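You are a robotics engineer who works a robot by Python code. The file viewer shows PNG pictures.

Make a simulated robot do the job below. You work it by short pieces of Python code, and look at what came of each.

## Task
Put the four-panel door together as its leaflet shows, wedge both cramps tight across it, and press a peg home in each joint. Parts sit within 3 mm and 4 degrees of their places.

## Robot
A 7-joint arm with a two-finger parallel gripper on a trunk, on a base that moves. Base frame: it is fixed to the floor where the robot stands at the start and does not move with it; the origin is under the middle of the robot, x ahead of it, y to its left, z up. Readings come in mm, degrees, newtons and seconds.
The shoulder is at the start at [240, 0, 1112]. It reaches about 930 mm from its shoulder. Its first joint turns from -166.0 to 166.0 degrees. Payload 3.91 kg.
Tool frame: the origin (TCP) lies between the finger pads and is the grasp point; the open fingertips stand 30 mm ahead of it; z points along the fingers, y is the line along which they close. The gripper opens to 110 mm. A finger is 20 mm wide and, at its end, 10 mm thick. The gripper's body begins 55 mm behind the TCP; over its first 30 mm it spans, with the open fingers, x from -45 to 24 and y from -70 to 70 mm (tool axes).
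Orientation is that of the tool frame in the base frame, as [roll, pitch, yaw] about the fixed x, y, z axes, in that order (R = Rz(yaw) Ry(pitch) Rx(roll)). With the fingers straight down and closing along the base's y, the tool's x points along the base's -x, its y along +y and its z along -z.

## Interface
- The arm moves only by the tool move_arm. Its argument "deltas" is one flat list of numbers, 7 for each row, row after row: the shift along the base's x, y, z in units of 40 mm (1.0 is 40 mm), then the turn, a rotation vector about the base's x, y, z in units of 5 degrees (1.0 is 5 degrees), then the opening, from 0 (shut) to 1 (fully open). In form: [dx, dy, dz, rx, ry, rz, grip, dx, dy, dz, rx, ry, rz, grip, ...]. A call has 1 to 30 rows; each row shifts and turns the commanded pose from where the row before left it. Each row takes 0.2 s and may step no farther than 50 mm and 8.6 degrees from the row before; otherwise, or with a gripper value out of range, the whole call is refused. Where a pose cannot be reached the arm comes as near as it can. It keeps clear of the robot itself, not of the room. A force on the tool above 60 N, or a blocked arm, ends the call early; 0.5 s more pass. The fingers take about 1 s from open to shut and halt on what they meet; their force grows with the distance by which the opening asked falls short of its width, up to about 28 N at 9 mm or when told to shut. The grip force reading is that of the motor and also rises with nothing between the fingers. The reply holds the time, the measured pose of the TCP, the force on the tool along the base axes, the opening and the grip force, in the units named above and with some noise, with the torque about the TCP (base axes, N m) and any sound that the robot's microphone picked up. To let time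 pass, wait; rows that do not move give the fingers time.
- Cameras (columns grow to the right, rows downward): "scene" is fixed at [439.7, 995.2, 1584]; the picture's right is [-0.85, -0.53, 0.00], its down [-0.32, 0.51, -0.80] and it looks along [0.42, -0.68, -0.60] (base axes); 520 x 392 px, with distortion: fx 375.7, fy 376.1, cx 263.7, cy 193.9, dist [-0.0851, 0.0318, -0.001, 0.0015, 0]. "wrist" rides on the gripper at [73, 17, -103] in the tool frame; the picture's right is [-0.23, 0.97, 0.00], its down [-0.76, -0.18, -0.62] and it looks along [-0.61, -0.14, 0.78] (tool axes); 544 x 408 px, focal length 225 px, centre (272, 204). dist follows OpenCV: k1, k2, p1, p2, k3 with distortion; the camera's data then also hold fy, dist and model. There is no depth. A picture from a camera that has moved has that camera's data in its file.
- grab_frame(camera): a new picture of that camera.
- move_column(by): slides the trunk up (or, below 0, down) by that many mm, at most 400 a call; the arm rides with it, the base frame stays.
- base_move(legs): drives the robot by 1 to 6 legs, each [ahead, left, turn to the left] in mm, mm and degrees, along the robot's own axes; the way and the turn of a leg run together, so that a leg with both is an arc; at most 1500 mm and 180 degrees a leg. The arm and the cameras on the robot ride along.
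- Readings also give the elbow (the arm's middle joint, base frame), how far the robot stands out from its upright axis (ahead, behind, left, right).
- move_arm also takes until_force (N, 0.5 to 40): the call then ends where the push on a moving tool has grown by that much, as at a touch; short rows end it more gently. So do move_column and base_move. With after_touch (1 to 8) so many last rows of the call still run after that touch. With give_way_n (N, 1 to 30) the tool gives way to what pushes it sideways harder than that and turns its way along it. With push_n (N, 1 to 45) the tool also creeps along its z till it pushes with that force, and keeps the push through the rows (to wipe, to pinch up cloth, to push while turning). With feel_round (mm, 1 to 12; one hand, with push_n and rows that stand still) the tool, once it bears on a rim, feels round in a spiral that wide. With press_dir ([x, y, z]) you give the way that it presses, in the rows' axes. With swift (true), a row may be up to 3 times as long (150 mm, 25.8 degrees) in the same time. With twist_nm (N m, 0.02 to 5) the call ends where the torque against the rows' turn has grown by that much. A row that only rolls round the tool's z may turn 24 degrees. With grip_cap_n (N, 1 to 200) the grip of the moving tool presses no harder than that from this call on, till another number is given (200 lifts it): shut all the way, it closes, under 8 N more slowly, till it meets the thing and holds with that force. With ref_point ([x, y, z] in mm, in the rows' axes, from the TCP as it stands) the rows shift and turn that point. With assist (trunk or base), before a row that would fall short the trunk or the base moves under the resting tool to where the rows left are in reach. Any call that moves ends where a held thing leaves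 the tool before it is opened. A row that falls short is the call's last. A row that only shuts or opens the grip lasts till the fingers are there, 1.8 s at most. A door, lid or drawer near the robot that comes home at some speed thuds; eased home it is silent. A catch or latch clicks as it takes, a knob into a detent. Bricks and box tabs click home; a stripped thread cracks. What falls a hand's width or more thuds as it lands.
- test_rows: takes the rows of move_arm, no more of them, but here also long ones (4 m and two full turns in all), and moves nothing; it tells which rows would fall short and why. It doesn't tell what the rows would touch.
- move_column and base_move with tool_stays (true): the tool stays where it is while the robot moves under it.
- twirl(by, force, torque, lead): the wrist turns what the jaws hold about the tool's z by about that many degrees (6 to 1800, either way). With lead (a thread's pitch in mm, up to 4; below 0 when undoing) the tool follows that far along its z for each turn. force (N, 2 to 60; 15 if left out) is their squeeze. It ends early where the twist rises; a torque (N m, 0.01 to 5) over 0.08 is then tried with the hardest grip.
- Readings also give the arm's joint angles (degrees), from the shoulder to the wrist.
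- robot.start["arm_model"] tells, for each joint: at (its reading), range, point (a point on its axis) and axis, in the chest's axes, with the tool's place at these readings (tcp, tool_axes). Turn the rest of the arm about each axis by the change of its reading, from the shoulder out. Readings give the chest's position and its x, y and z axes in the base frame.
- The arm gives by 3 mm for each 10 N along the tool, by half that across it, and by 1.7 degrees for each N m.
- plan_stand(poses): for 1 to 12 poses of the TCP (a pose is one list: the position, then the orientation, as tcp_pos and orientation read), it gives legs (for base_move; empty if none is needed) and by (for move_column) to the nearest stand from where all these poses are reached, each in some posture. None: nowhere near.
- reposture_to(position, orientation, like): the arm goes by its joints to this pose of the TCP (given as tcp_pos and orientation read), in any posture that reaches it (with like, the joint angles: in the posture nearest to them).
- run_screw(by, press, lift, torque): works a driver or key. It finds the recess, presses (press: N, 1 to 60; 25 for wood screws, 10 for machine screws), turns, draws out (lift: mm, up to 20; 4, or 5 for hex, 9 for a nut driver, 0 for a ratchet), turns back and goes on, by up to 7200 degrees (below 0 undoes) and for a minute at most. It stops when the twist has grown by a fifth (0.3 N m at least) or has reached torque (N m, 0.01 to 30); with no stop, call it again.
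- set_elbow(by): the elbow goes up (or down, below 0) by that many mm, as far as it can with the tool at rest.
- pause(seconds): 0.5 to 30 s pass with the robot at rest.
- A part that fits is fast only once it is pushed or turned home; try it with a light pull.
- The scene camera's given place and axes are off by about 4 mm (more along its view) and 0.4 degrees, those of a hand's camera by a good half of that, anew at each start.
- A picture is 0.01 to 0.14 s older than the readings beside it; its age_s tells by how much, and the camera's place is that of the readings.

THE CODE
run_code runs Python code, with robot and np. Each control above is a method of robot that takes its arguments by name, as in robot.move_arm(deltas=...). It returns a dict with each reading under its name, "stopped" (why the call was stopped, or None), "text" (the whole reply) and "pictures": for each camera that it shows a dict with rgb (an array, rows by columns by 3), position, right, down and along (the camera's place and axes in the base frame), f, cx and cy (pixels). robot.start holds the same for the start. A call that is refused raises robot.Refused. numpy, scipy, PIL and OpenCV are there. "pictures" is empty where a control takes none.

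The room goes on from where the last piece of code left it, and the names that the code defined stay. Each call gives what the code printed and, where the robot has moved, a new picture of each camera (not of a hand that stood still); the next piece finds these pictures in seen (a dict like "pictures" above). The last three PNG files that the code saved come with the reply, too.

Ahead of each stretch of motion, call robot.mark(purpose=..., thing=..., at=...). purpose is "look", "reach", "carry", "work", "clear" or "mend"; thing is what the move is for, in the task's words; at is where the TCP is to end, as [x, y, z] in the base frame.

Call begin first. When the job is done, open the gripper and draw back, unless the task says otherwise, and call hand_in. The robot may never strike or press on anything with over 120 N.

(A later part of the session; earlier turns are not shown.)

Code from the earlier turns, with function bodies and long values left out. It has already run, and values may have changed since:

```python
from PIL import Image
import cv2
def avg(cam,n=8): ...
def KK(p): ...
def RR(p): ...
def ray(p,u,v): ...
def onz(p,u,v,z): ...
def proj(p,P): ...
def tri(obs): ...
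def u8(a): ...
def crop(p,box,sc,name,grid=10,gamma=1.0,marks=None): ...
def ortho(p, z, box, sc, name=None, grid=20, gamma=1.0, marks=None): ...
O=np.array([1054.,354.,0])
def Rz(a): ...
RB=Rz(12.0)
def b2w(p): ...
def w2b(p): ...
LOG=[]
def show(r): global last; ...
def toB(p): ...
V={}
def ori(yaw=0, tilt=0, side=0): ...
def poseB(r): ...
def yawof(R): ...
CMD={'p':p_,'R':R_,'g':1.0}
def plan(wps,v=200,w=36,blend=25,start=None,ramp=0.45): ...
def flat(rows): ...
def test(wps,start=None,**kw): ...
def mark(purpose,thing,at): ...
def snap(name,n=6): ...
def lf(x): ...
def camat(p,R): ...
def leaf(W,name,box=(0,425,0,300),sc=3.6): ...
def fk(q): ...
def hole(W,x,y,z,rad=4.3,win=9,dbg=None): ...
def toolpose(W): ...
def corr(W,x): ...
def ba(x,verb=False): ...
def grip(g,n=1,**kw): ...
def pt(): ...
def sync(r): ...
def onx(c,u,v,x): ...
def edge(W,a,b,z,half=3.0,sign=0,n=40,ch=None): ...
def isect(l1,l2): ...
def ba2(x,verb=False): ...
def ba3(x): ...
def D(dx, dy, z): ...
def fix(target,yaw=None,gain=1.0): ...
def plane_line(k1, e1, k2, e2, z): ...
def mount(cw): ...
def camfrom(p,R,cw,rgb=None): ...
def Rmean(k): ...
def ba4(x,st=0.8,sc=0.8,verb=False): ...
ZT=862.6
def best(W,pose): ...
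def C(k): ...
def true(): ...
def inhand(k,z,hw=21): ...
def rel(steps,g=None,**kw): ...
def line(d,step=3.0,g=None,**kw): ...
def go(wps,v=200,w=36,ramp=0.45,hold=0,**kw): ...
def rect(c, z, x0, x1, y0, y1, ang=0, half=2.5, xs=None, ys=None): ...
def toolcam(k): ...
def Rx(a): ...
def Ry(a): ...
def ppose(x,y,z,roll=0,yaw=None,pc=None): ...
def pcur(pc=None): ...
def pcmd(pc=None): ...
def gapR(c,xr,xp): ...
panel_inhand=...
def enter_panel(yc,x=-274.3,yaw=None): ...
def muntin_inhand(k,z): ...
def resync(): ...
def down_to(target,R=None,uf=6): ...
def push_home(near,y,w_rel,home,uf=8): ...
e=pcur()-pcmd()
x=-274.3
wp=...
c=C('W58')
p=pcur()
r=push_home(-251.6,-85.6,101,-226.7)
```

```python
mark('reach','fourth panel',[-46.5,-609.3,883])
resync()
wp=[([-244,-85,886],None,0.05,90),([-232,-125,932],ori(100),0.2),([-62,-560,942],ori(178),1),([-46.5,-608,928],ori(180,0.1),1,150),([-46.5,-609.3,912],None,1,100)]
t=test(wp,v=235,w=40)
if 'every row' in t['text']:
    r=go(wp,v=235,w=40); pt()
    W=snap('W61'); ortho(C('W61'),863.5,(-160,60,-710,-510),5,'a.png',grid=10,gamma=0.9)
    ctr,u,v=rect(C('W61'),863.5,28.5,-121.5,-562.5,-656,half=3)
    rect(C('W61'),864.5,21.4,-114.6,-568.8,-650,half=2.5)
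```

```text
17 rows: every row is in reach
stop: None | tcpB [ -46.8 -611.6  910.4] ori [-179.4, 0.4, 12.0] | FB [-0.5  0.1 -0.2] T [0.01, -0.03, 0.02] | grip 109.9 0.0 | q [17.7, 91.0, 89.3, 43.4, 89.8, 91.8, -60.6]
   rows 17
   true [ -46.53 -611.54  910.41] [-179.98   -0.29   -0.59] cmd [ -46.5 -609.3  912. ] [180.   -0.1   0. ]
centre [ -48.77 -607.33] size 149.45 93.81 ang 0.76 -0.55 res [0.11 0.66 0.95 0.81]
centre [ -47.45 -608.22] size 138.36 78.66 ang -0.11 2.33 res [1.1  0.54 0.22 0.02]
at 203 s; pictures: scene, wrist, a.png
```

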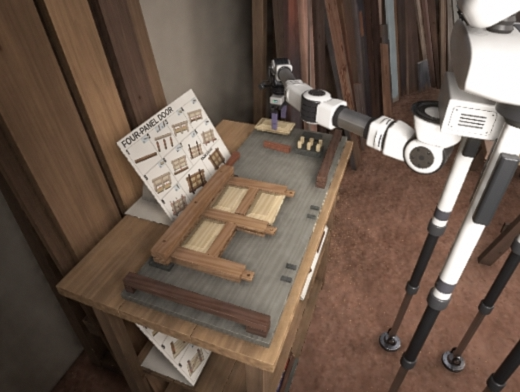

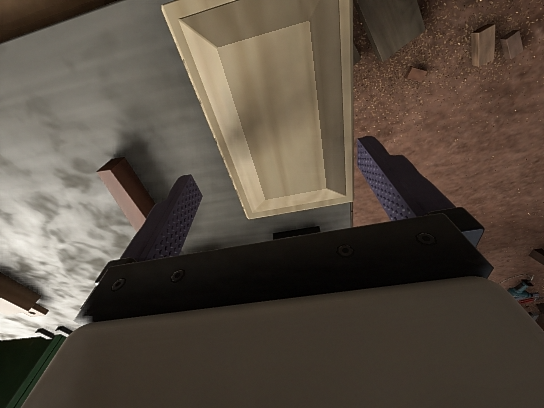

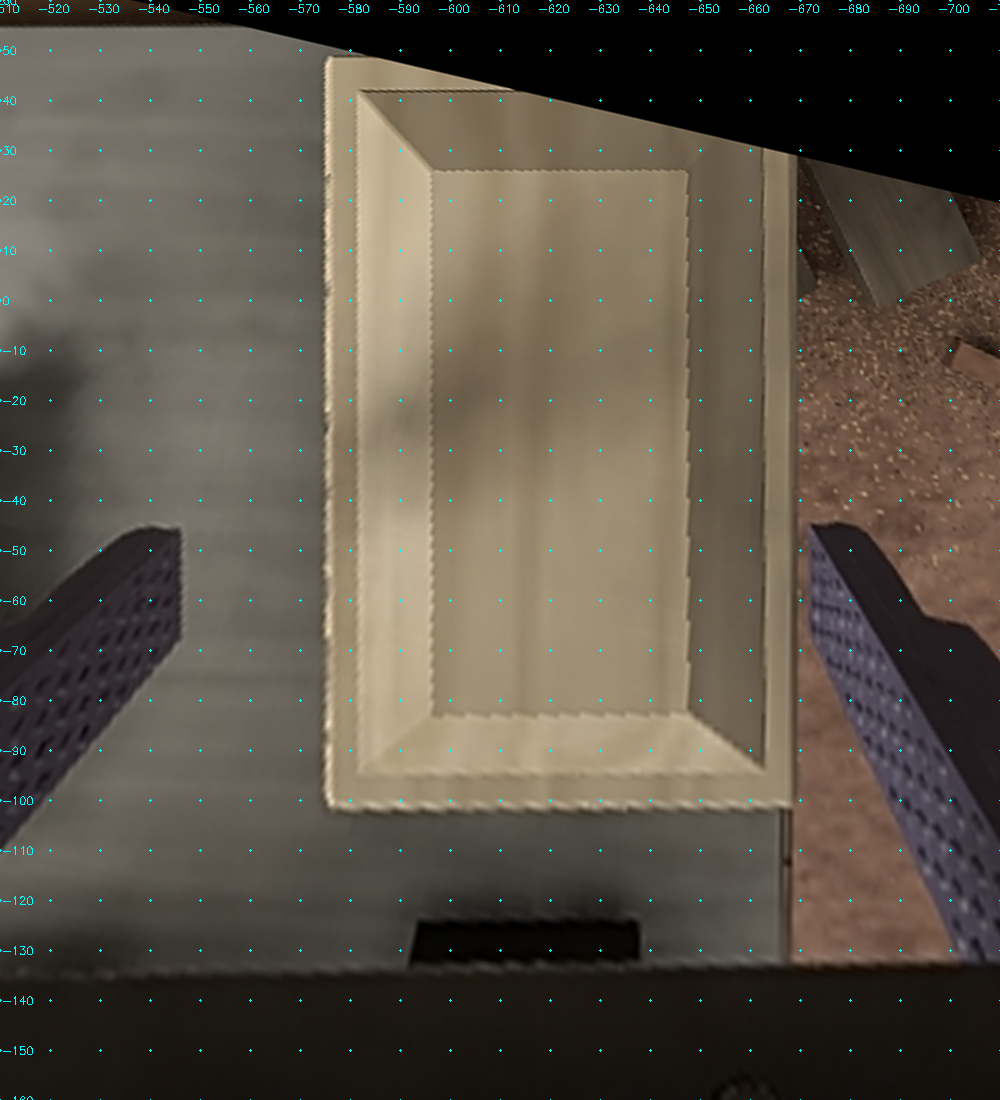

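```python
print(LOG[-1])
V['S3']=toB(avg('scene',16))
o1=ortho(C('S0'),842,(-380,100,-700,400),1.4,None,grid=50); o2=ortho(C('S3'),842,(-380,100,-700,400),1.4,None,grid=50)
Image.fromarray(np.vstack([o1,o2])).save('a.png')
def shift(kA,kB,z,x,y,hx,hy,guess=(20,-13),sr=10,sc=2):
    A=ortho(C(kA),z,(x-hx,x+hx,y-hy,y+hy),sc,None,grid=0); B=ortho(C(kB),z,(x+guess[0]-hx-sr,x+guess[0]+hx+sr,y+guess[1]-hy-sr,y+guess[1]+hy+sr),sc,None,grid=0)
    m=cv2.matchTemplate(B,A,cv2.TM_CCOEFF_NORMED); i,j=np.unravel_index(m.argmax(),m.shape)
    di=dj=0
    if 0<i<m.shape[0]-1: di=0.5*(m[i-1,j]-m[i+1,j])/(m[i-1,j]-2*m[i,j]+m[i+1,j])
    if 0<j<m.shape[1]-1: dj=0.5*(m[i,j-1]-m[i,j+1])/(m[i,j-1]-2*m[i,j]+m[i,j+1])
    return np.array([guess[0]+sr-(i+di)/sc,guess[1]+sr-(j+dj)/sc]),float(m.max())
for n,z,x,y,hx,hy in [('left blocks',844,-329,136,16,40),('right blocks',844,-329,-127,16,40),('left cramp near',865,-310,315,26,35),('left cramp mid',875,-100,310,30,20),('right cramp end',865,-315,-275,22,35),('pegs',880,-230,-480,45,30)]:
    d,s=shift('S0','S3',z,x,y,hx,hy); print(n,d.round(2),round(s,3))
```

```text
t: 203.3
tcp_pos: [1135.4, -254.0, 910.4]
orientation: [-179.4, 0.4, 12.0]
ft_force: [-0.5, 0.0, -0.2]
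wrist_torque: [0.01, -0.03, 0.02]
grip_width: 109.9
grasp_force: 0.0
joint angles: [17.7, 91.0, 89.3, 43.4, 89.8, 91.8, -60.6]
elbow: [873.5, -8.4, 1109.5]
joints allow a turn about the tool's z of: [230.0, -110.0]
trunk travel left (down, up): [-620.0, 62.0]
robot x, y, heading: [284.2, 6.3, 12.6]
stands out: [877.0, 340.0, 340.0, 510.0]
chest position: [419.7, 36.9, 1100.8]
chest axes: [[0.9761, 0.2172, 0.0], [-0.2172, 0.9761, 0.0], [0.0, 0.0, 1.0]]
left blocks [ 16.88 -13.59] 0.979
right blocks [ 17.89 -12.99] 0.959
left cramp near [ 15.12 -13.03] 0.892
left cramp mid [ 10.   -12.67] 0.834
right cramp end [ 18.  -12.7] 0.886
pegs [ 19.99 -15.72] 0.924
at 203 s; pictures: a.png
```

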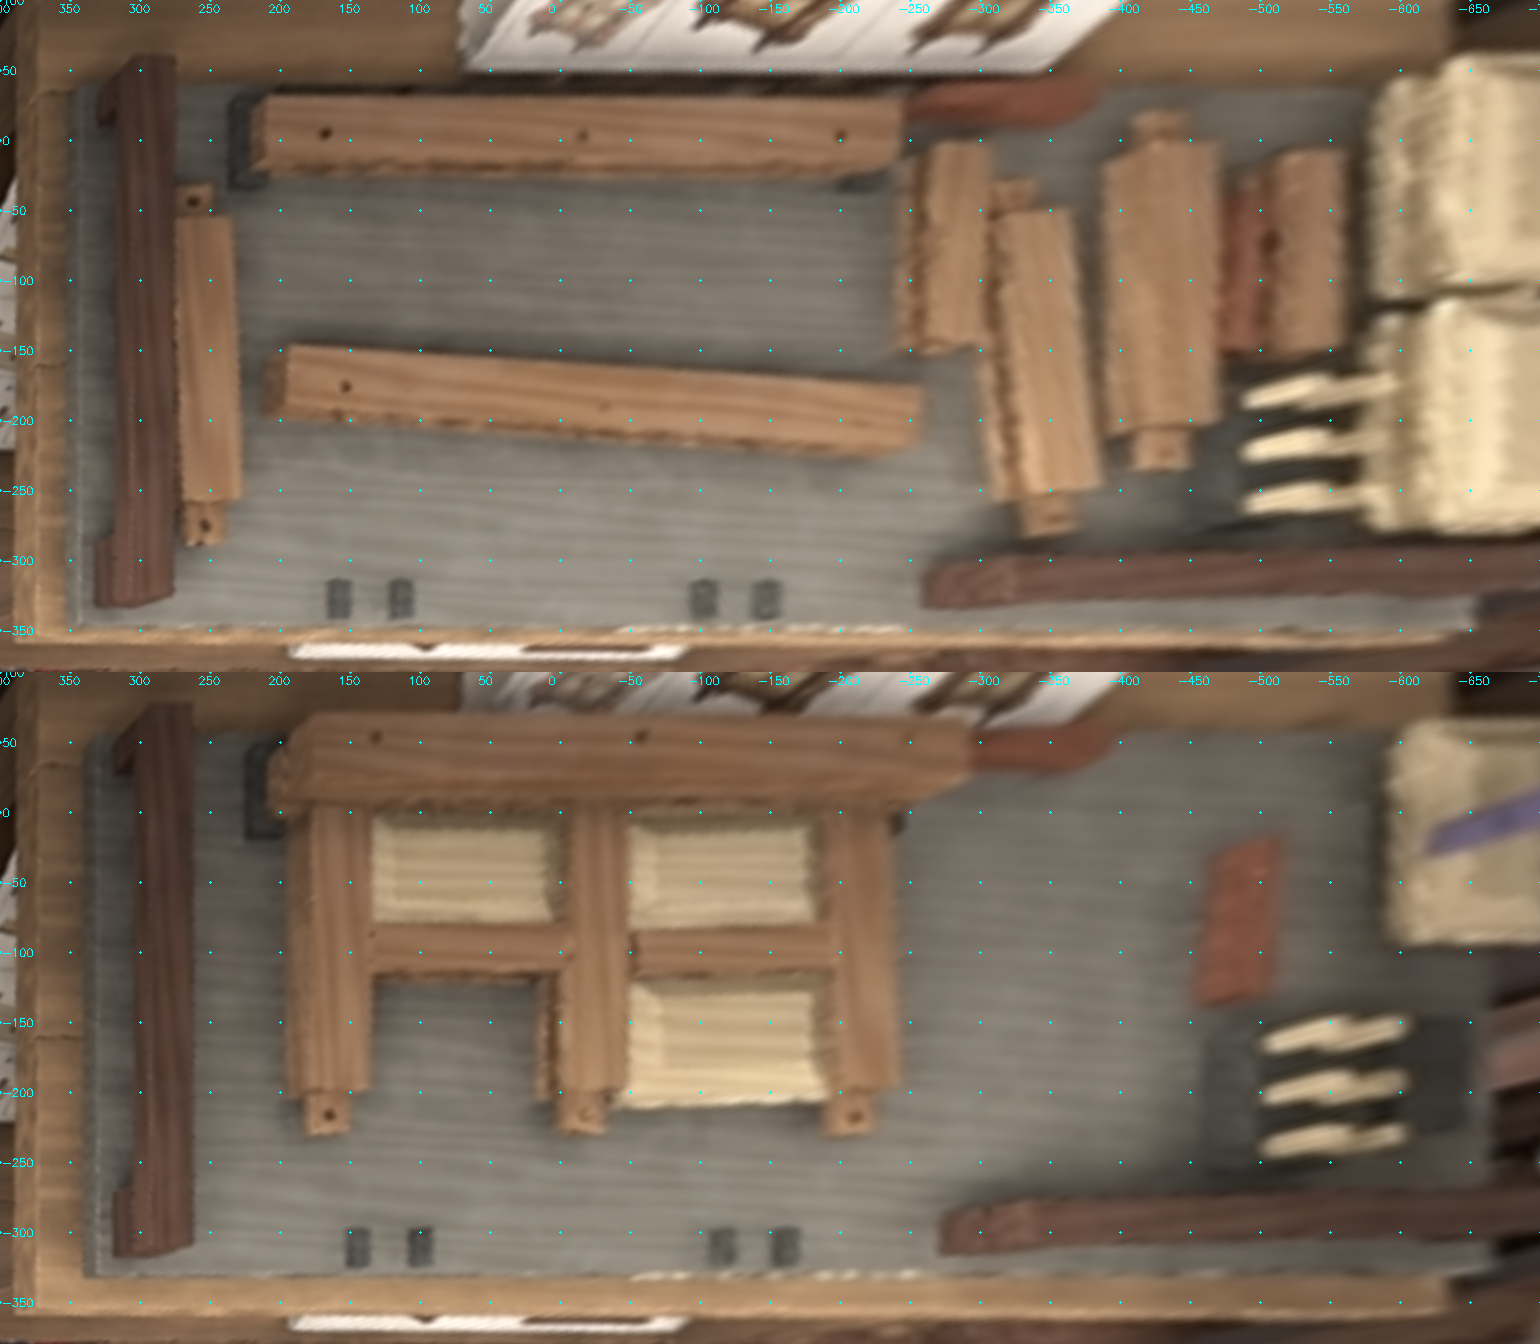

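```python
def reframe(t,a):
    global O,RB
    Ra=Rz(a); t=np.r_[t,0.]
    O=b2w(t); RB=RB@Ra
    CMD['p']=(CMD['p']-t)@Ra; CMD['R']=Ra.T@CMD['R']
reframe([17.45,-12.1],0.25)
W=snap('W61'); pt()
c=C('W61'); l=edge(c,(15,-568.8),(-105,-568.8),864.5); r_=edge(c,(0,-650),(-105,-650),864.5); n=edge(c,(-121.5,-570),(-121.5,-648),863.5); print(l,r_,n)
ctr=np.array([(n[0][0]+n[1][0])/2+75.4,(l[0][1]+l[1][1]+r_[0][1]+r_[1][1])/4]); print(ctr)
test([([ctr[0],ctr[1],883.5],ori(179.9),1)])
```

```text
true [ -66.59 -599.15  910.41] [179.77  -0.29  -0.59] cmd [ -66.56 -596.92  912.  ] [179.75  -0.1    0.  ]
(array([  15.        , -569.63119156]), array([-105.       , -569.2458237]), 0.03237929064168382) (array([   0.        , -650.39311566]), array([-105.        , -650.30626324]), 0.053340477918151746) (array([-121.74101886, -570.        ]), array([-121.77071357, -648.        ]), 0.05022500284227682)
[ -46.35586622 -609.89409854]
4 rows: every row is in reach
at 203 s; pictures: scene, wrist
```

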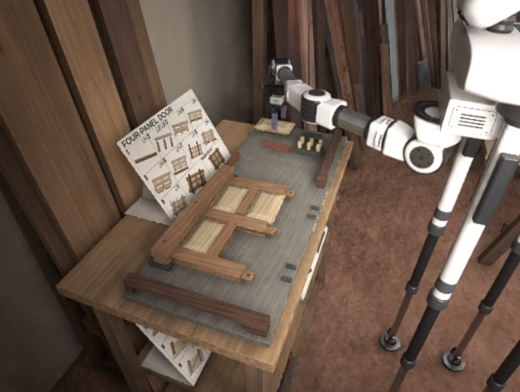

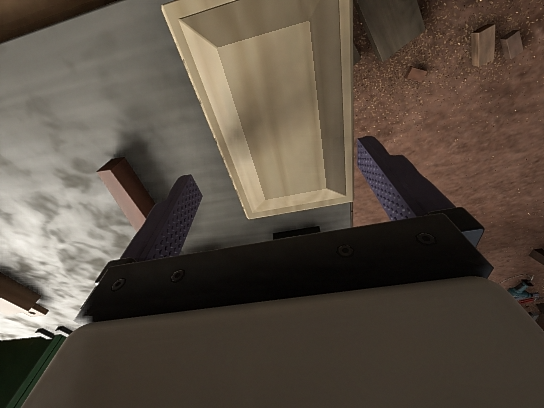

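```python
mark('reach','fourth panel',[ctr[0],ctr[1],883.5])
resync()
r=go([([ctr[0],ctr[1],905],ori(179.9),1,25),([ctr[0],ctr[1],883.5],None,1,25)],ramp=0.25,until_force=6); pt()
W=snap('W62'); c=C('W62'); l=edge(c,(15,-568.8),(-25,-568.8),864.5); r_=edge(c,(10,-650),(-25,-650),864.5); f=edge(c,(29,-570),(29,-630),863.5); print(l,r_,f)
if not r['stopped'] and max(l[2],r_[2],f[2])<0.15:
    r=grip(0.0); pg,Rg=pt(); W=snap('W62'); z_,ex=panel_inhand('W62')
    PC=np.array([ex-75.5,0,z_+4.0]); print(PC)
```

```text
stop: None | tcpB [ -45.7 -608.2  886. ] ori [-179.8, -0.3, 12.0] | FB [-0.6 -0.1 -0.4] T [-0.05, -0.01, -0.02] | grip 109.9 0.1 | q [24.4, 89.1, 90.1, 29.3, 90.8, 89.2, -53.2]
   rows 11
   true [ -45.99 -608.11  885.44] [179.78   0.3   -0.18] cmd [ -46.36 -609.89  883.5 ] [179.9   0.    0. ]
(array([  15.        , -568.04317797]), array([ -25.       , -567.9053763]), 0.028267008501358437) (array([  10.        , -649.63056651]), array([ -25.        , -649.57380907]), 0.07671489568999157) (array([  29.48385911, -570.        ]), array([  29.64030737, -630.        ]), 0.02392529098295698)
stop: None | tcpB [ -45.7 -608.5  886.5] ori [-180.0, -0.5, 12.3] | FB [-0.2  0.4  0.1] T [-0.01, -0.04, 0.0] | grip 94.5 28.4 | q [23.9, 89.1, 90.0, 30.3, 90.7, 88.9, -54.0]
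   true [ -46.09 -608.91  886.08] [-179.96    0.52    0.09] cmd [ -46.36 -609.89  883.5 ] [179.9   0.    0. ]
z 22.06 w 81.2 end [[76.2, -40.0], [76.1, 40.0]] ctr y 0.43
[ 0.64854209  0.         26.06277662]
at 207 s; pictures: scene, wrist
```

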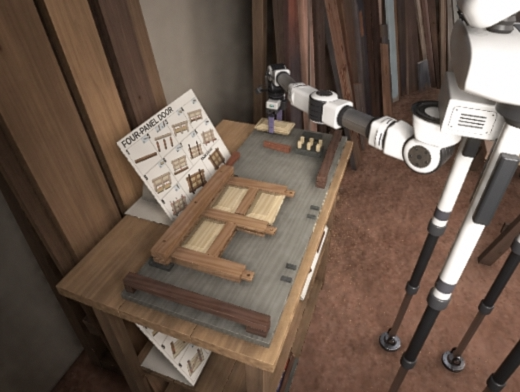

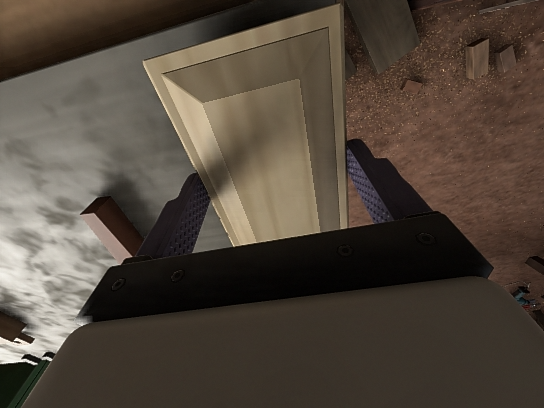

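```python
mark('carry','fourth panel',[-274,95,876])
resync()
pA,RA=ppose(-275,93.0,870,-3.5)
wp=[([-47,-608,938],None,0,120),([-95,-530,948],ori(172),0),(pA+[10,-90,46],Rz(5)@RA,0),(pA+[0,-4,22],RA,0,170),(pA,None,0,90)]
t=test(wp,v=230,w=38)
if 'every row' in t['text']:
    r=go(wp,v=230,w=38); pt(); print(pcur()); W=snap('W63')
    ortho(C('W63'),854.6,(-350,-110,-40,200),5,'a.png',grid=10,gamma=0.8)
    c=C('W63'); print('mid',np.round(edge(c,(-150,25),(-212,25),ZT,half=3.5)[:2],2).tolist(),'left',np.round(edge(c,(-40,164),(-100,164),ZT,half=3)[:2],2).tolist())
```

```text
23 rows: every row is in reach
stop: None | tcpB [-275.5   96.   895. ] ori [179.9, -3.2, -77.9] | FB [-0.2  0.6 -1.5] T [0.0, 0.01, 0.02] | grip 94.5 27.8 | q [-98.7, 82.7, 87.0, 119.3, 92.0, 95.2, 70.0]
   rows 23
   true [-275.99   95.79  894.76] [89.85  3.2   0.16] cmd [-275.     95.24  895.97] [89.8   3.5  -0.01]
[-276.07319045   93.68548428  868.77141751]
mid [[-150.0, 26.95], [-212.0, 27.59]] left [[-40.0, 163.32], [-100.0, 163.83]]
at 212 s; pictures: scene, wrist, a.png
```

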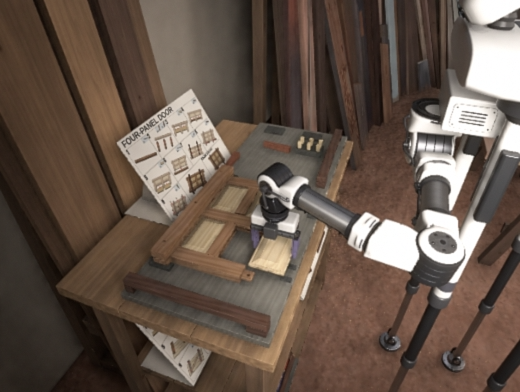

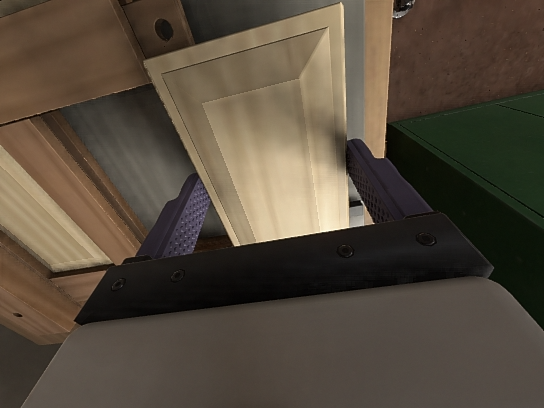

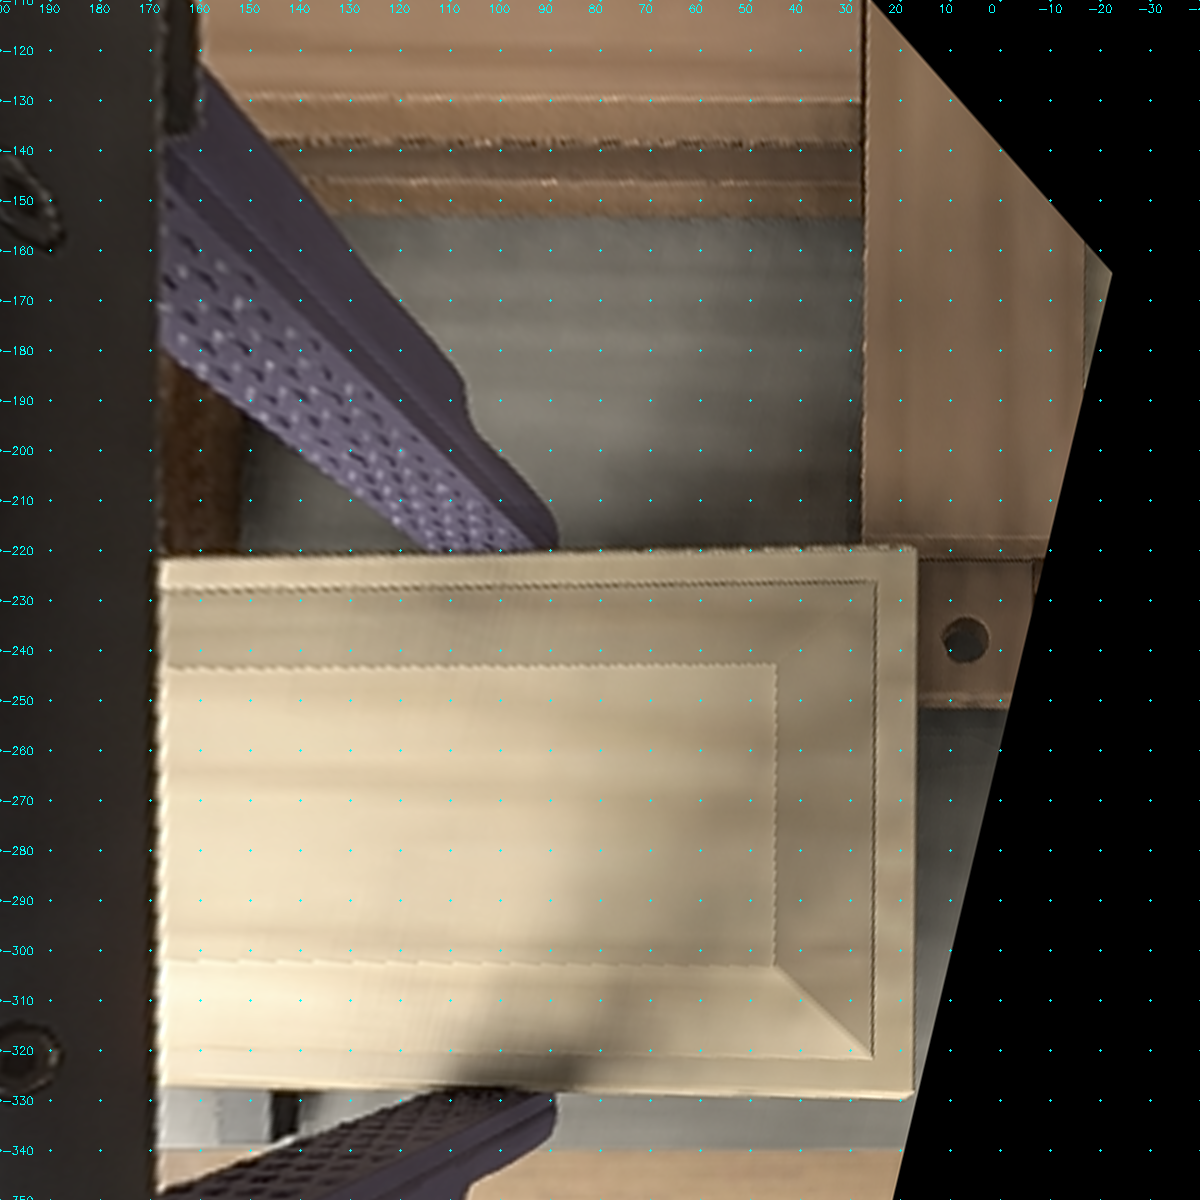

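```python
resync(); x=-273.6
wp=[(*ppose(x,98.0,863.0,2.5),0,22),(*ppose(x,98.0,855.5,2.5),0,20),(*ppose(x,93.6,855.0,2.2),0,12),(*ppose(x,94.6,851.5,-0.45),0,12)]
r=go(wp,w=12,ramp=0.2,until_force=5); pt(); print(pcur())
if not r['stopped']:
    r=line([0,0,-(pcur()[2]-847)],step=1.8,until_force=2.2); pt(); print(pcur())
W=snap('W64'); ortho(C('W64'),854.6,(-290,-190,-5,105),12,'a.png',grid=5,gamma=0.8)
c=C('W64'); print('mid',np.round(edge(c,(-150,25),(-212,25),ZT,half=3.5)[:2],2).tolist(),'left',np.round(edge(c,(-40,164),(-100,164),ZT,half=3)[:2],2).tolist())
```

```text
stop: None | tcpB [-272.4   93.3  878.2] ori [-179.6, -0.3, -77.9] | FB [-0.3 -0.6 -0.4] T [0.0, -0.01, -0.02] | grip 94.5 27.8 | q [-98.0, 82.6, 89.7, 120.3, 96.2, 93.6, 68.3]
   rows 9
   true [-273.05   94.18  877.97] [89.84  0.26 -0.39] cmd [-273.6    95.45  877.56] [89.8   0.45 -0.  ]
[-272.86895377   93.408454    851.91204481]
stop: stopped in row 3: the force on the tool changed by as much as was asked; the commanded pose now lies on the row's line, as far along as the tool got | tcpB [-272.9   94.6  876.5] ori [-179.6, -0.3, -77.9] | FB [-0.7  0.1 -1.5] T [0.01, -0.05, -0.01] | grip 94.5 27.8 | q [-98.0, 82.5, 89.9, 120.3, 96.4, 93.4, 68.3]
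   true [-272.62   93.87  877.06] [89.87  0.36 -0.41] cmd [-273.6    95.45  877.06] [89.8   0.45 -0.  ]
[-272.43358884   93.06029916  850.99932306]
mid [[-150.0, 24.36], [-212.0, 23.77]] left [[-40.0, 164.93], [-100.0, 165.22]]
at 215 s; pictures: scene, wrist, a.png
```

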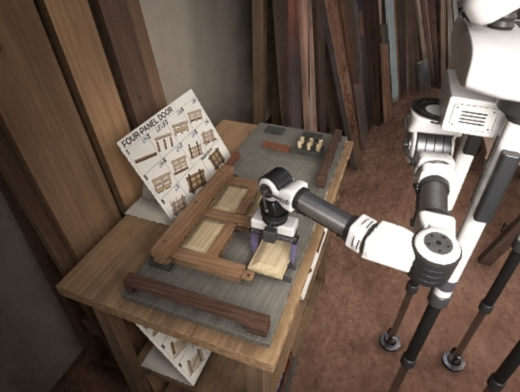

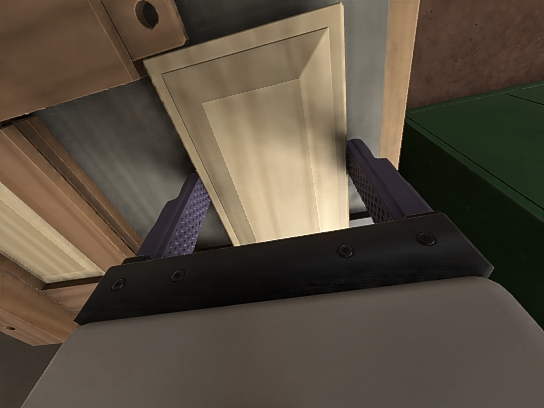

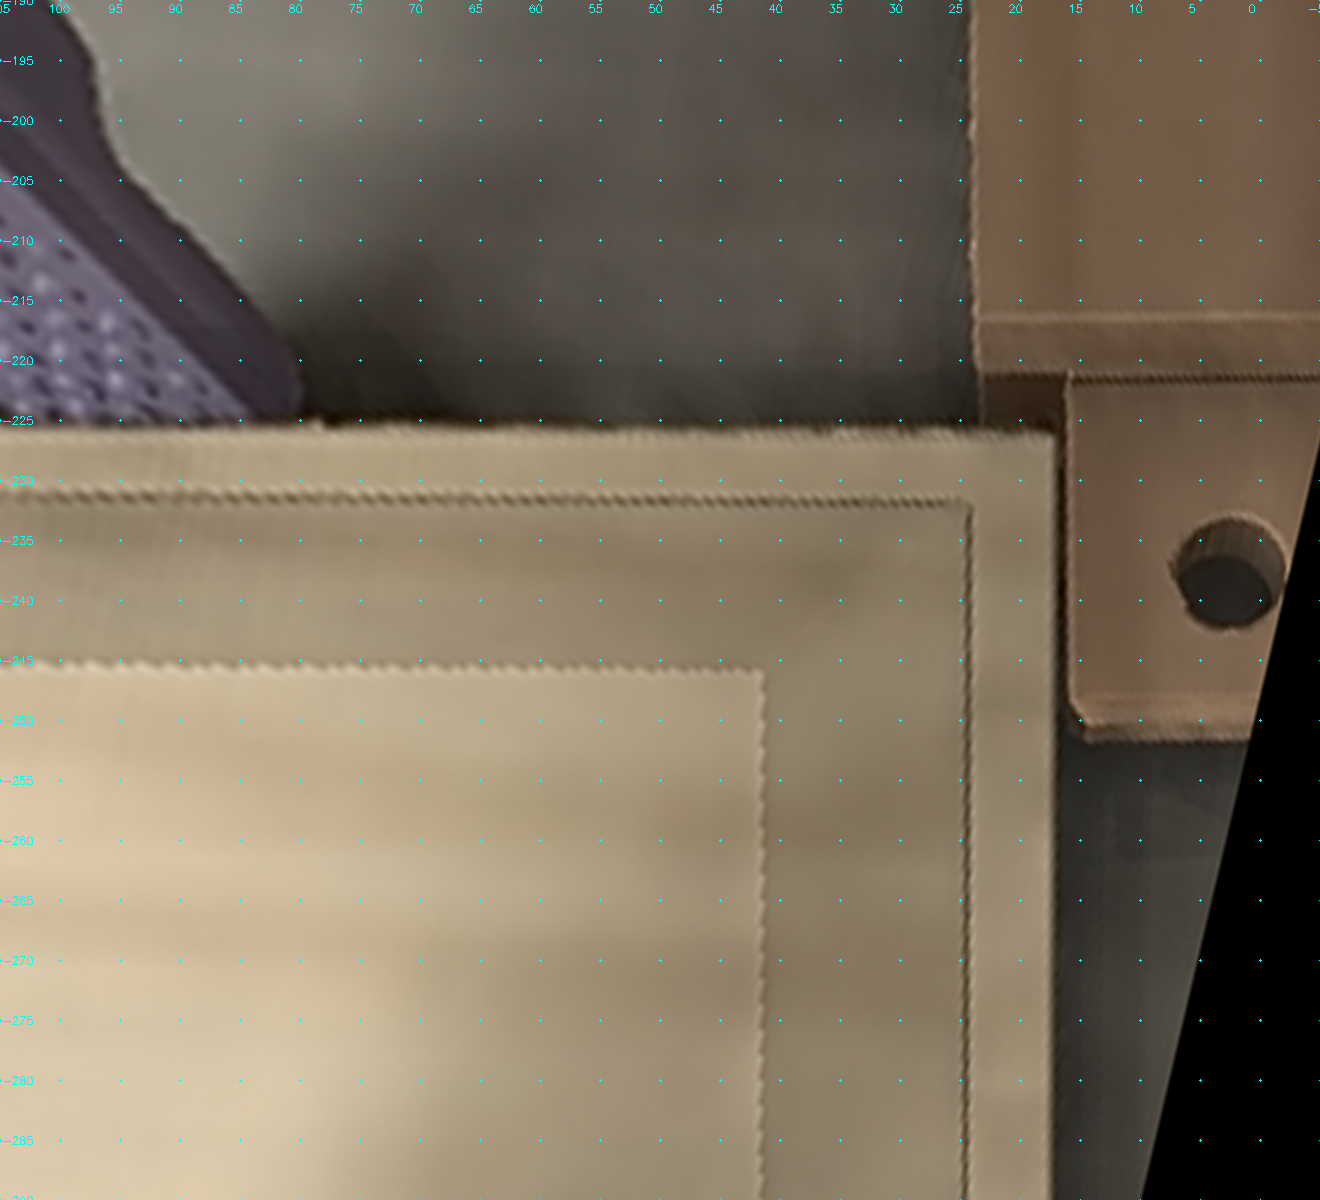

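```python
mark('work','fourth panel',[-201.5,94.5,876])
r=rel([(2,1.4,-0.2)]+[(4.5,0,0)]*5,until_force=9); pt()
if not r['stopped'] and np.linalg.norm(r['ft_force'])<6:
    p=pcur(); r=go([(CMD['p']+[-201-p[0],94.5-p[1],0],None,None)],v=70,ramp=0.4); pt(); print(pcur())
W=snap('W65'); p=pcur(); ortho(C('W65'),854.6,(p[0]-80,p[0]+110,-40,200),6,'a.png',grid=10,gamma=0.8)
```

```text
stop: None | tcpB [-247.9   97.   876.1] ori [-180.0, -0.4, -77.9] | FB [-0.5 -0.4  0.2] T [-0.13, 0.02, -0.01] | grip 94.5 27.9 | q [-94.1, 82.8, 89.7, 116.0, 96.1, 93.2, 68.7]
   true [-248.24   96.12  875.99] [89.88  0.42 -0.04] cmd [-249.1    96.85  876.86] [89.8   0.45 -0.  ]
stop: None | tcpB [-202.3   95.4  875.5] ori [-179.9, -0.4, -77.9] | FB [-0.7 -0.1  0.7] T [-0.06, 0.09, -0.04] | grip 94.5 27.8 | q [-87.0, 83.3, 89.2, 108.5, 95.9, 92.6, 69.1]
   rows 6
   true [-203.15   95.44  875.67] [89.87  0.37 -0.13] cmd [-201.88   96.08  876.86] [89.8   0.45 -0.  ]
[-203.09129955   94.62274553  849.61024149]
at 219 s; pictures: scene, wrist, a.png
```

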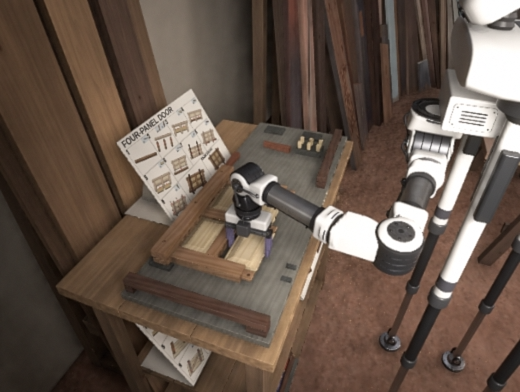

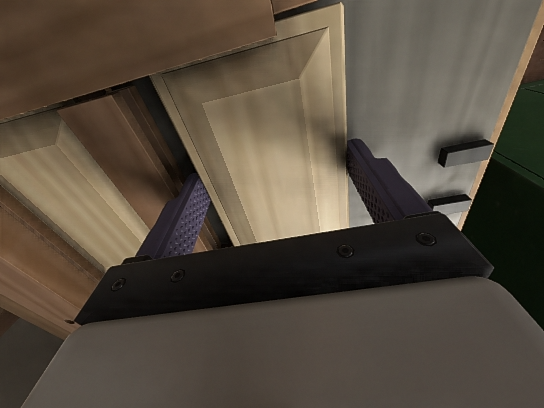

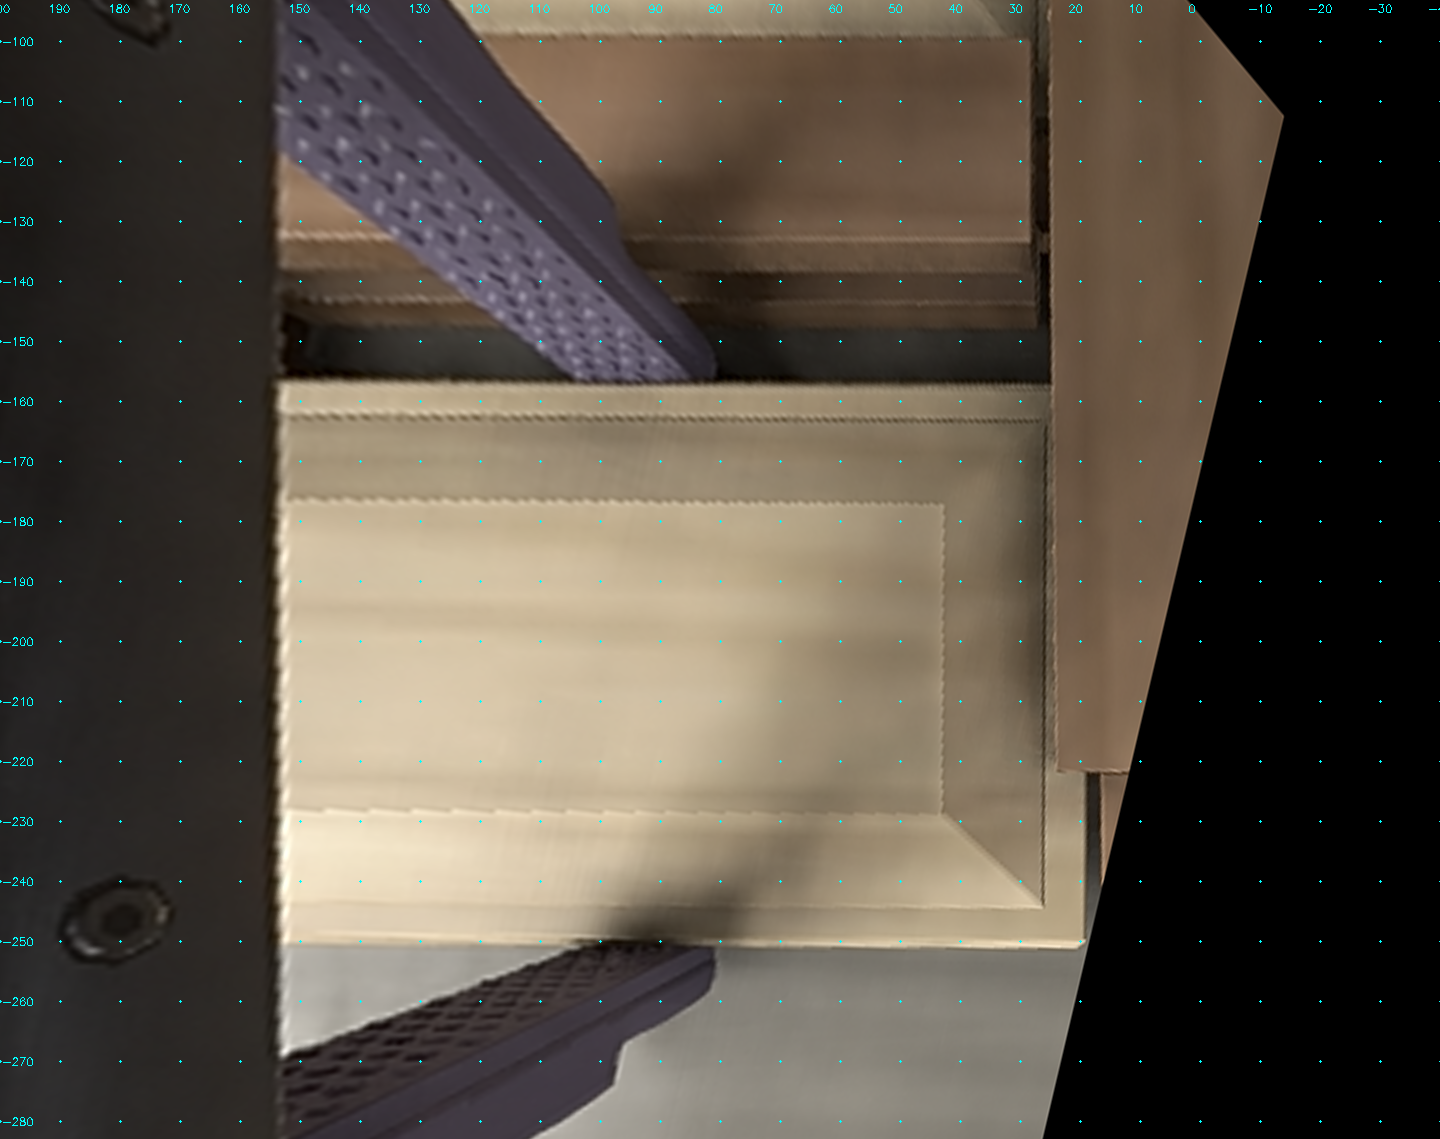

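```python
mark('work','fourth panel',[-237.5,94.5,873])
r=push_home(-250.6,94.5,101,-225.9)
W=snap('W66'); ortho(C('W66'),854.6,(-290,-100,-40,200),6,'a.png',grid=10,gamma=0.8)
```

```text
stop: None | tcpB [-203.7   95.6  875.2] ori [-180.0, -0.4, -77.9] | FB [ 0.  -0.8 -0.3] T [-0.05, 0.01, 0.0] | grip 100.9 0.0 | q [-86.9, 83.2, 89.3, 108.5, 96.0, 92.6, 69.1]
stop: None | tcpB [-264.7   94.3  896.6] ori [-179.5, -0.3, -78.0] | FB [-1.3  0.2 -0.5] T [-0.01, 0.0, 0.02] | grip 3.9 0.1 | q [-96.6, 83.6, 87.6, 119.3, 94.5, 94.7, 68.1]
   rows 8
   true [-264.75   93.97  896.8 ] [89.73  0.28 -0.42] cmd [-267.2   94.5  897. ] [89.8  0.   0. ]
stop: stopped in row 12: the force on the tool changed by as much as was asked; the commanded pose now lies on the row's line, as far along as the tool got | tcpB [-239.2   94.   874.6] ori [179.9, -0.2, -77.9] | FB [-3.9 -0.6 -0.5] T [-0.04, 0.09, -0.05] | grip 2.9 0.1 | q [-92.2, 82.7, 90.1, 114.4, 96.5, 92.9, 68.4]
   true [-239.48   93.99  874.4 ] [89.83  0.23  0.19] cmd [-239.48   94.5   873.2 ] [89.8  0.   0. ]
edge at -227.87553943175615 wanted -225.9
at 224 s; pictures: scene, wrist, a.png
```

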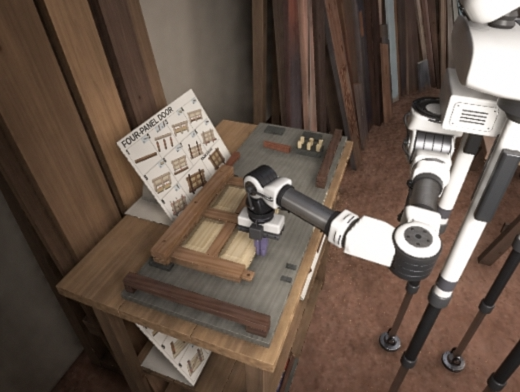

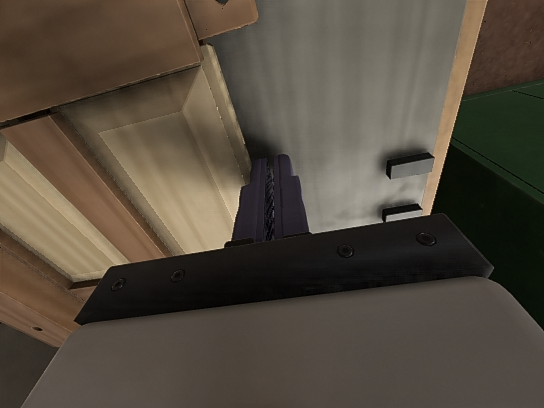

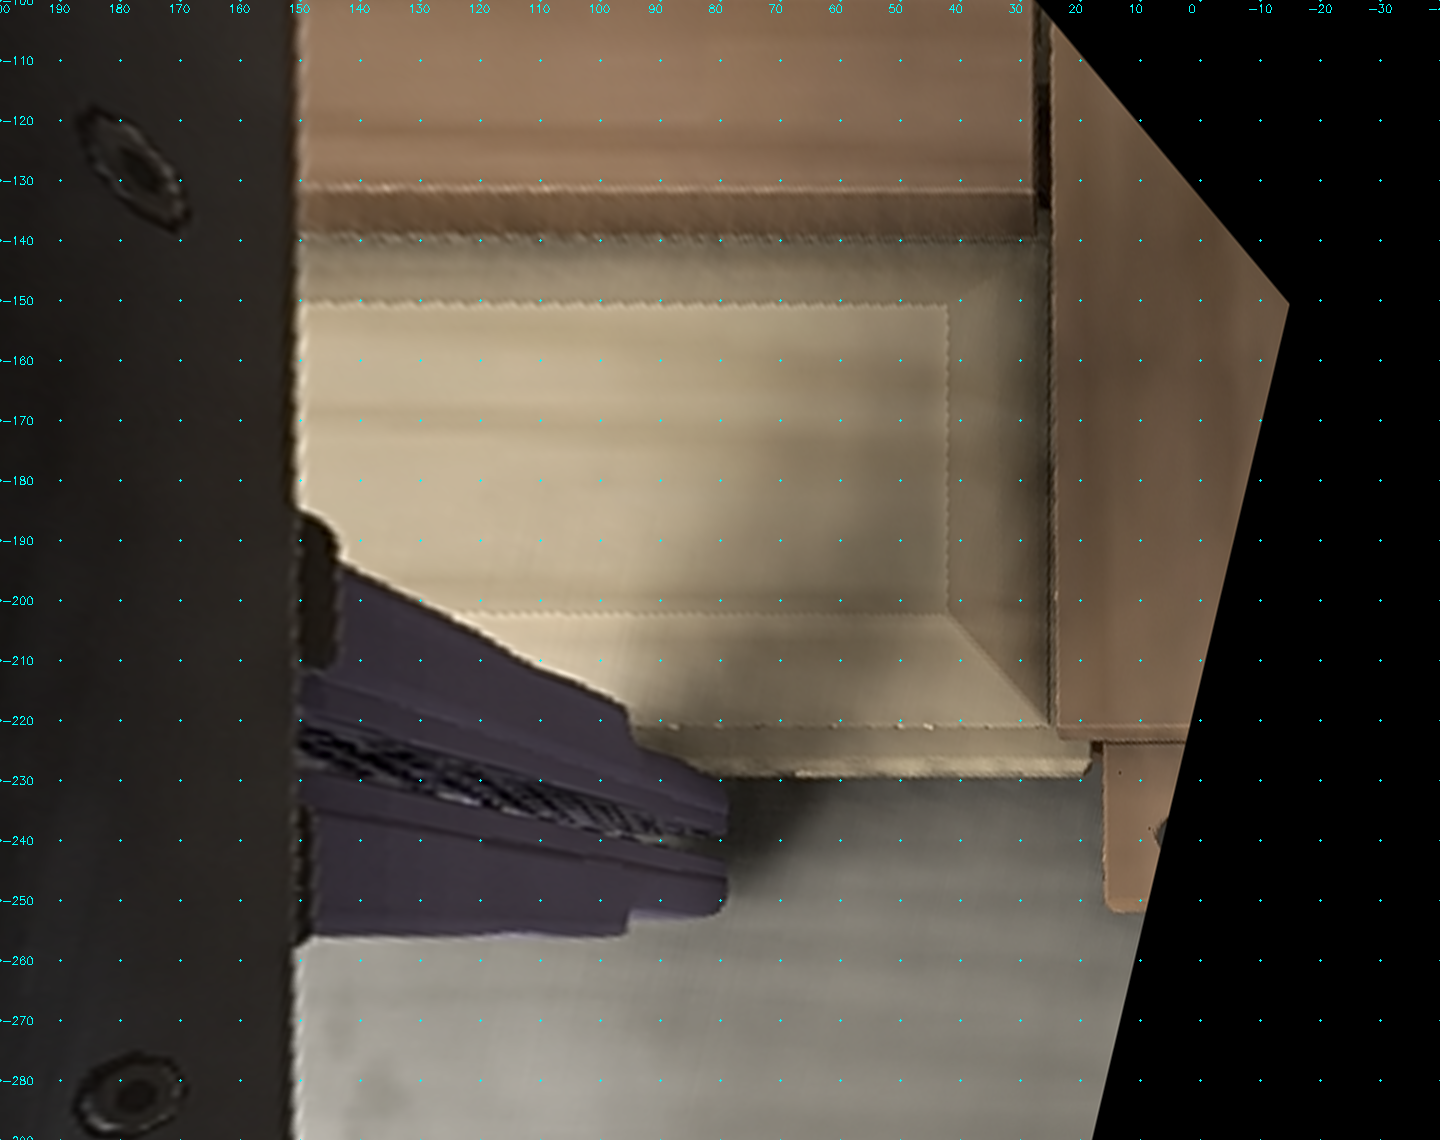

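```python
mark('reach','second stile',[-4.4,33,895.5])
resync()
wp=[([-245,94,888],None,0.05,90),([-215,86,932],ori(89.6),0.2),([-25,36,945],None,0.53),([-4.4,33,936],None,0.53,120),([-4.4,33,924],None,0.53,80)]
t=test(wp,v=200,w=40)
if 'every row' in t['text']:
    r=go(wp,v=200,w=40); pt()
    W=snap('W67'); ortho(C('W67'),886.6,(-120,80,-90,130),6,'a.png',grid=10,gamma=0.8)
    V['S4']=toB(avg('scene',16)); ortho(C('S4'),854.6,(-350,-190,-230,240),3.3,'b.png',grid=20)
```

```text
12 rows: every row is in reach
stop: None | tcpB [ -2.   32.6 926. ] ori [-179.8, 0.0, -78.2] | FB [ 0.3 -0.1 -0.5] T [0.01, -0.01, 0.01] | grip 58.9 0.0 | q [-52.1, 88.7, 85.3, 69.0, 93.0, 93.6, 74.0]
   rows 12
   true [ -1.91  32.53 925.4 ] [89.57 -0.01 -0.2 ] cmd [ -4.4  33.  924. ] [89.6  0.   0. ]
at 227 s; pictures: scene, wrist, a.png, b.png
```

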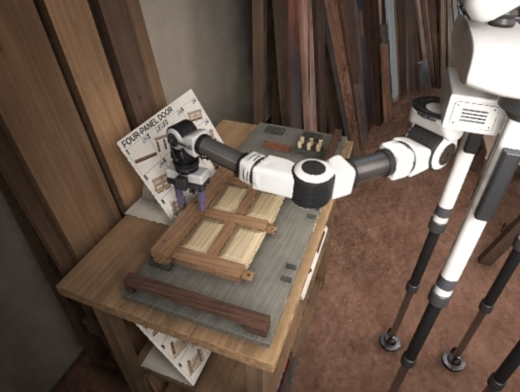

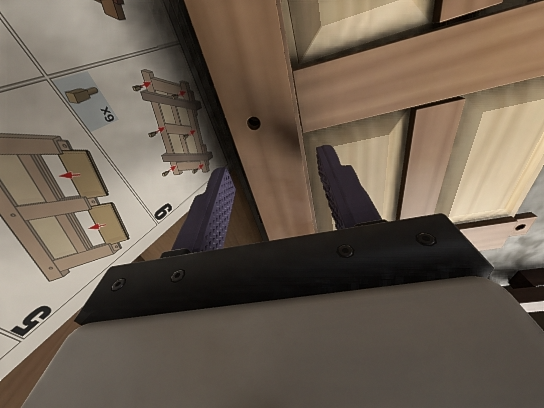

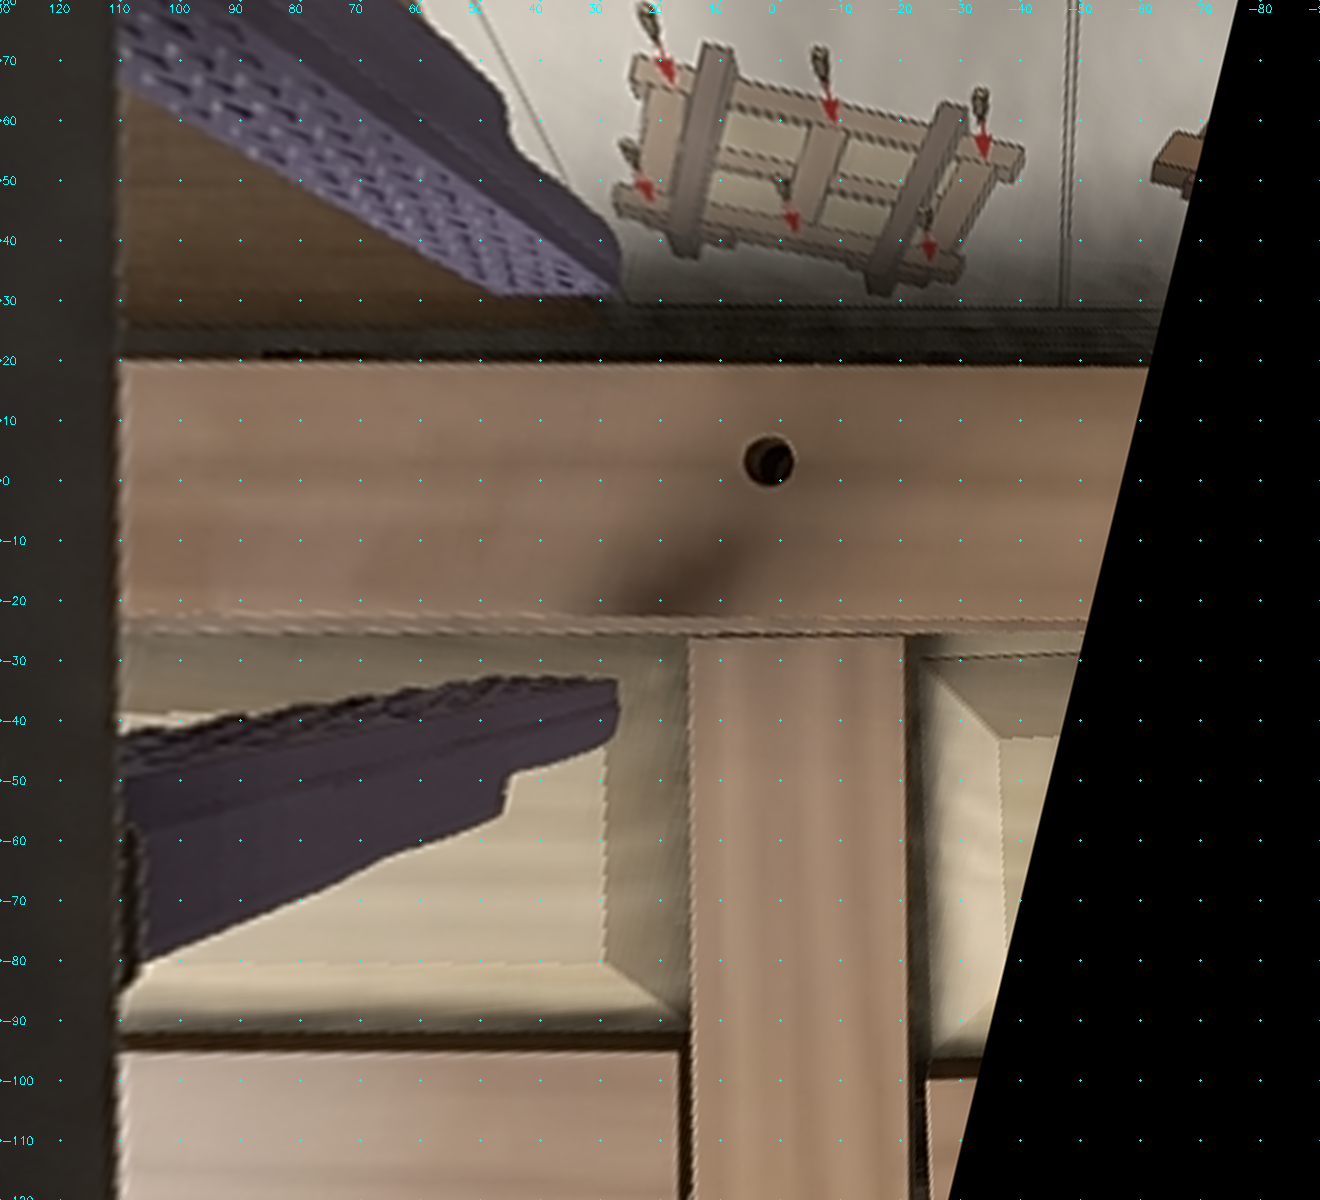

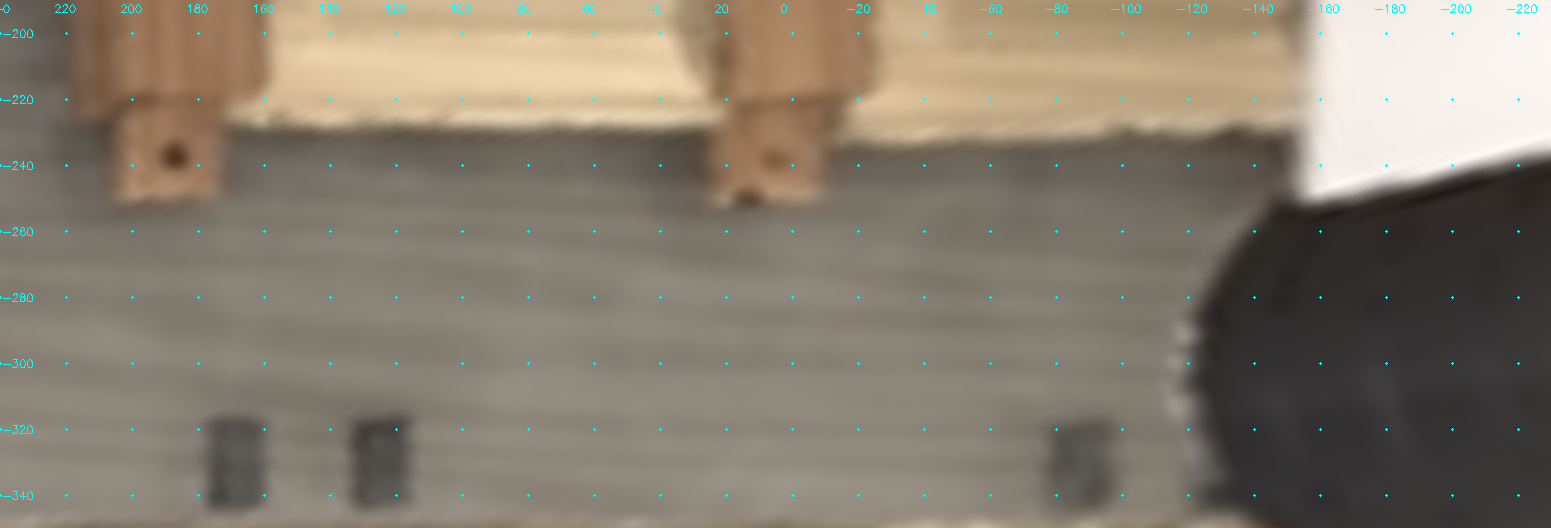

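```python
p,R=pt()
W=snap('W68'); c=C('W68')
Image.fromarray(u8(W['rgb'])).resize((1088,816),Image.LANCZOS).save('w.png')
ortho(c,856,(-300,40,-260,260),2.2,'o1.png',grid=20)
V['S5']=toB(avg('scene',8))
Image.fromarray(u8(V['S5']['rgb'])).resize((1040,784),Image.LANCZOS).save('s.png')
print(PC)
```

```text
true [ -1.91  32.53 925.4 ] [89.57 -0.01 -0.2 ] cmd [ -4.4  33.  924. ] [89.6  0.   0. ]
[ 0.64854209  0.         26.06277662]
at 227 s; pictures: w.png, o1.png, s.png
```

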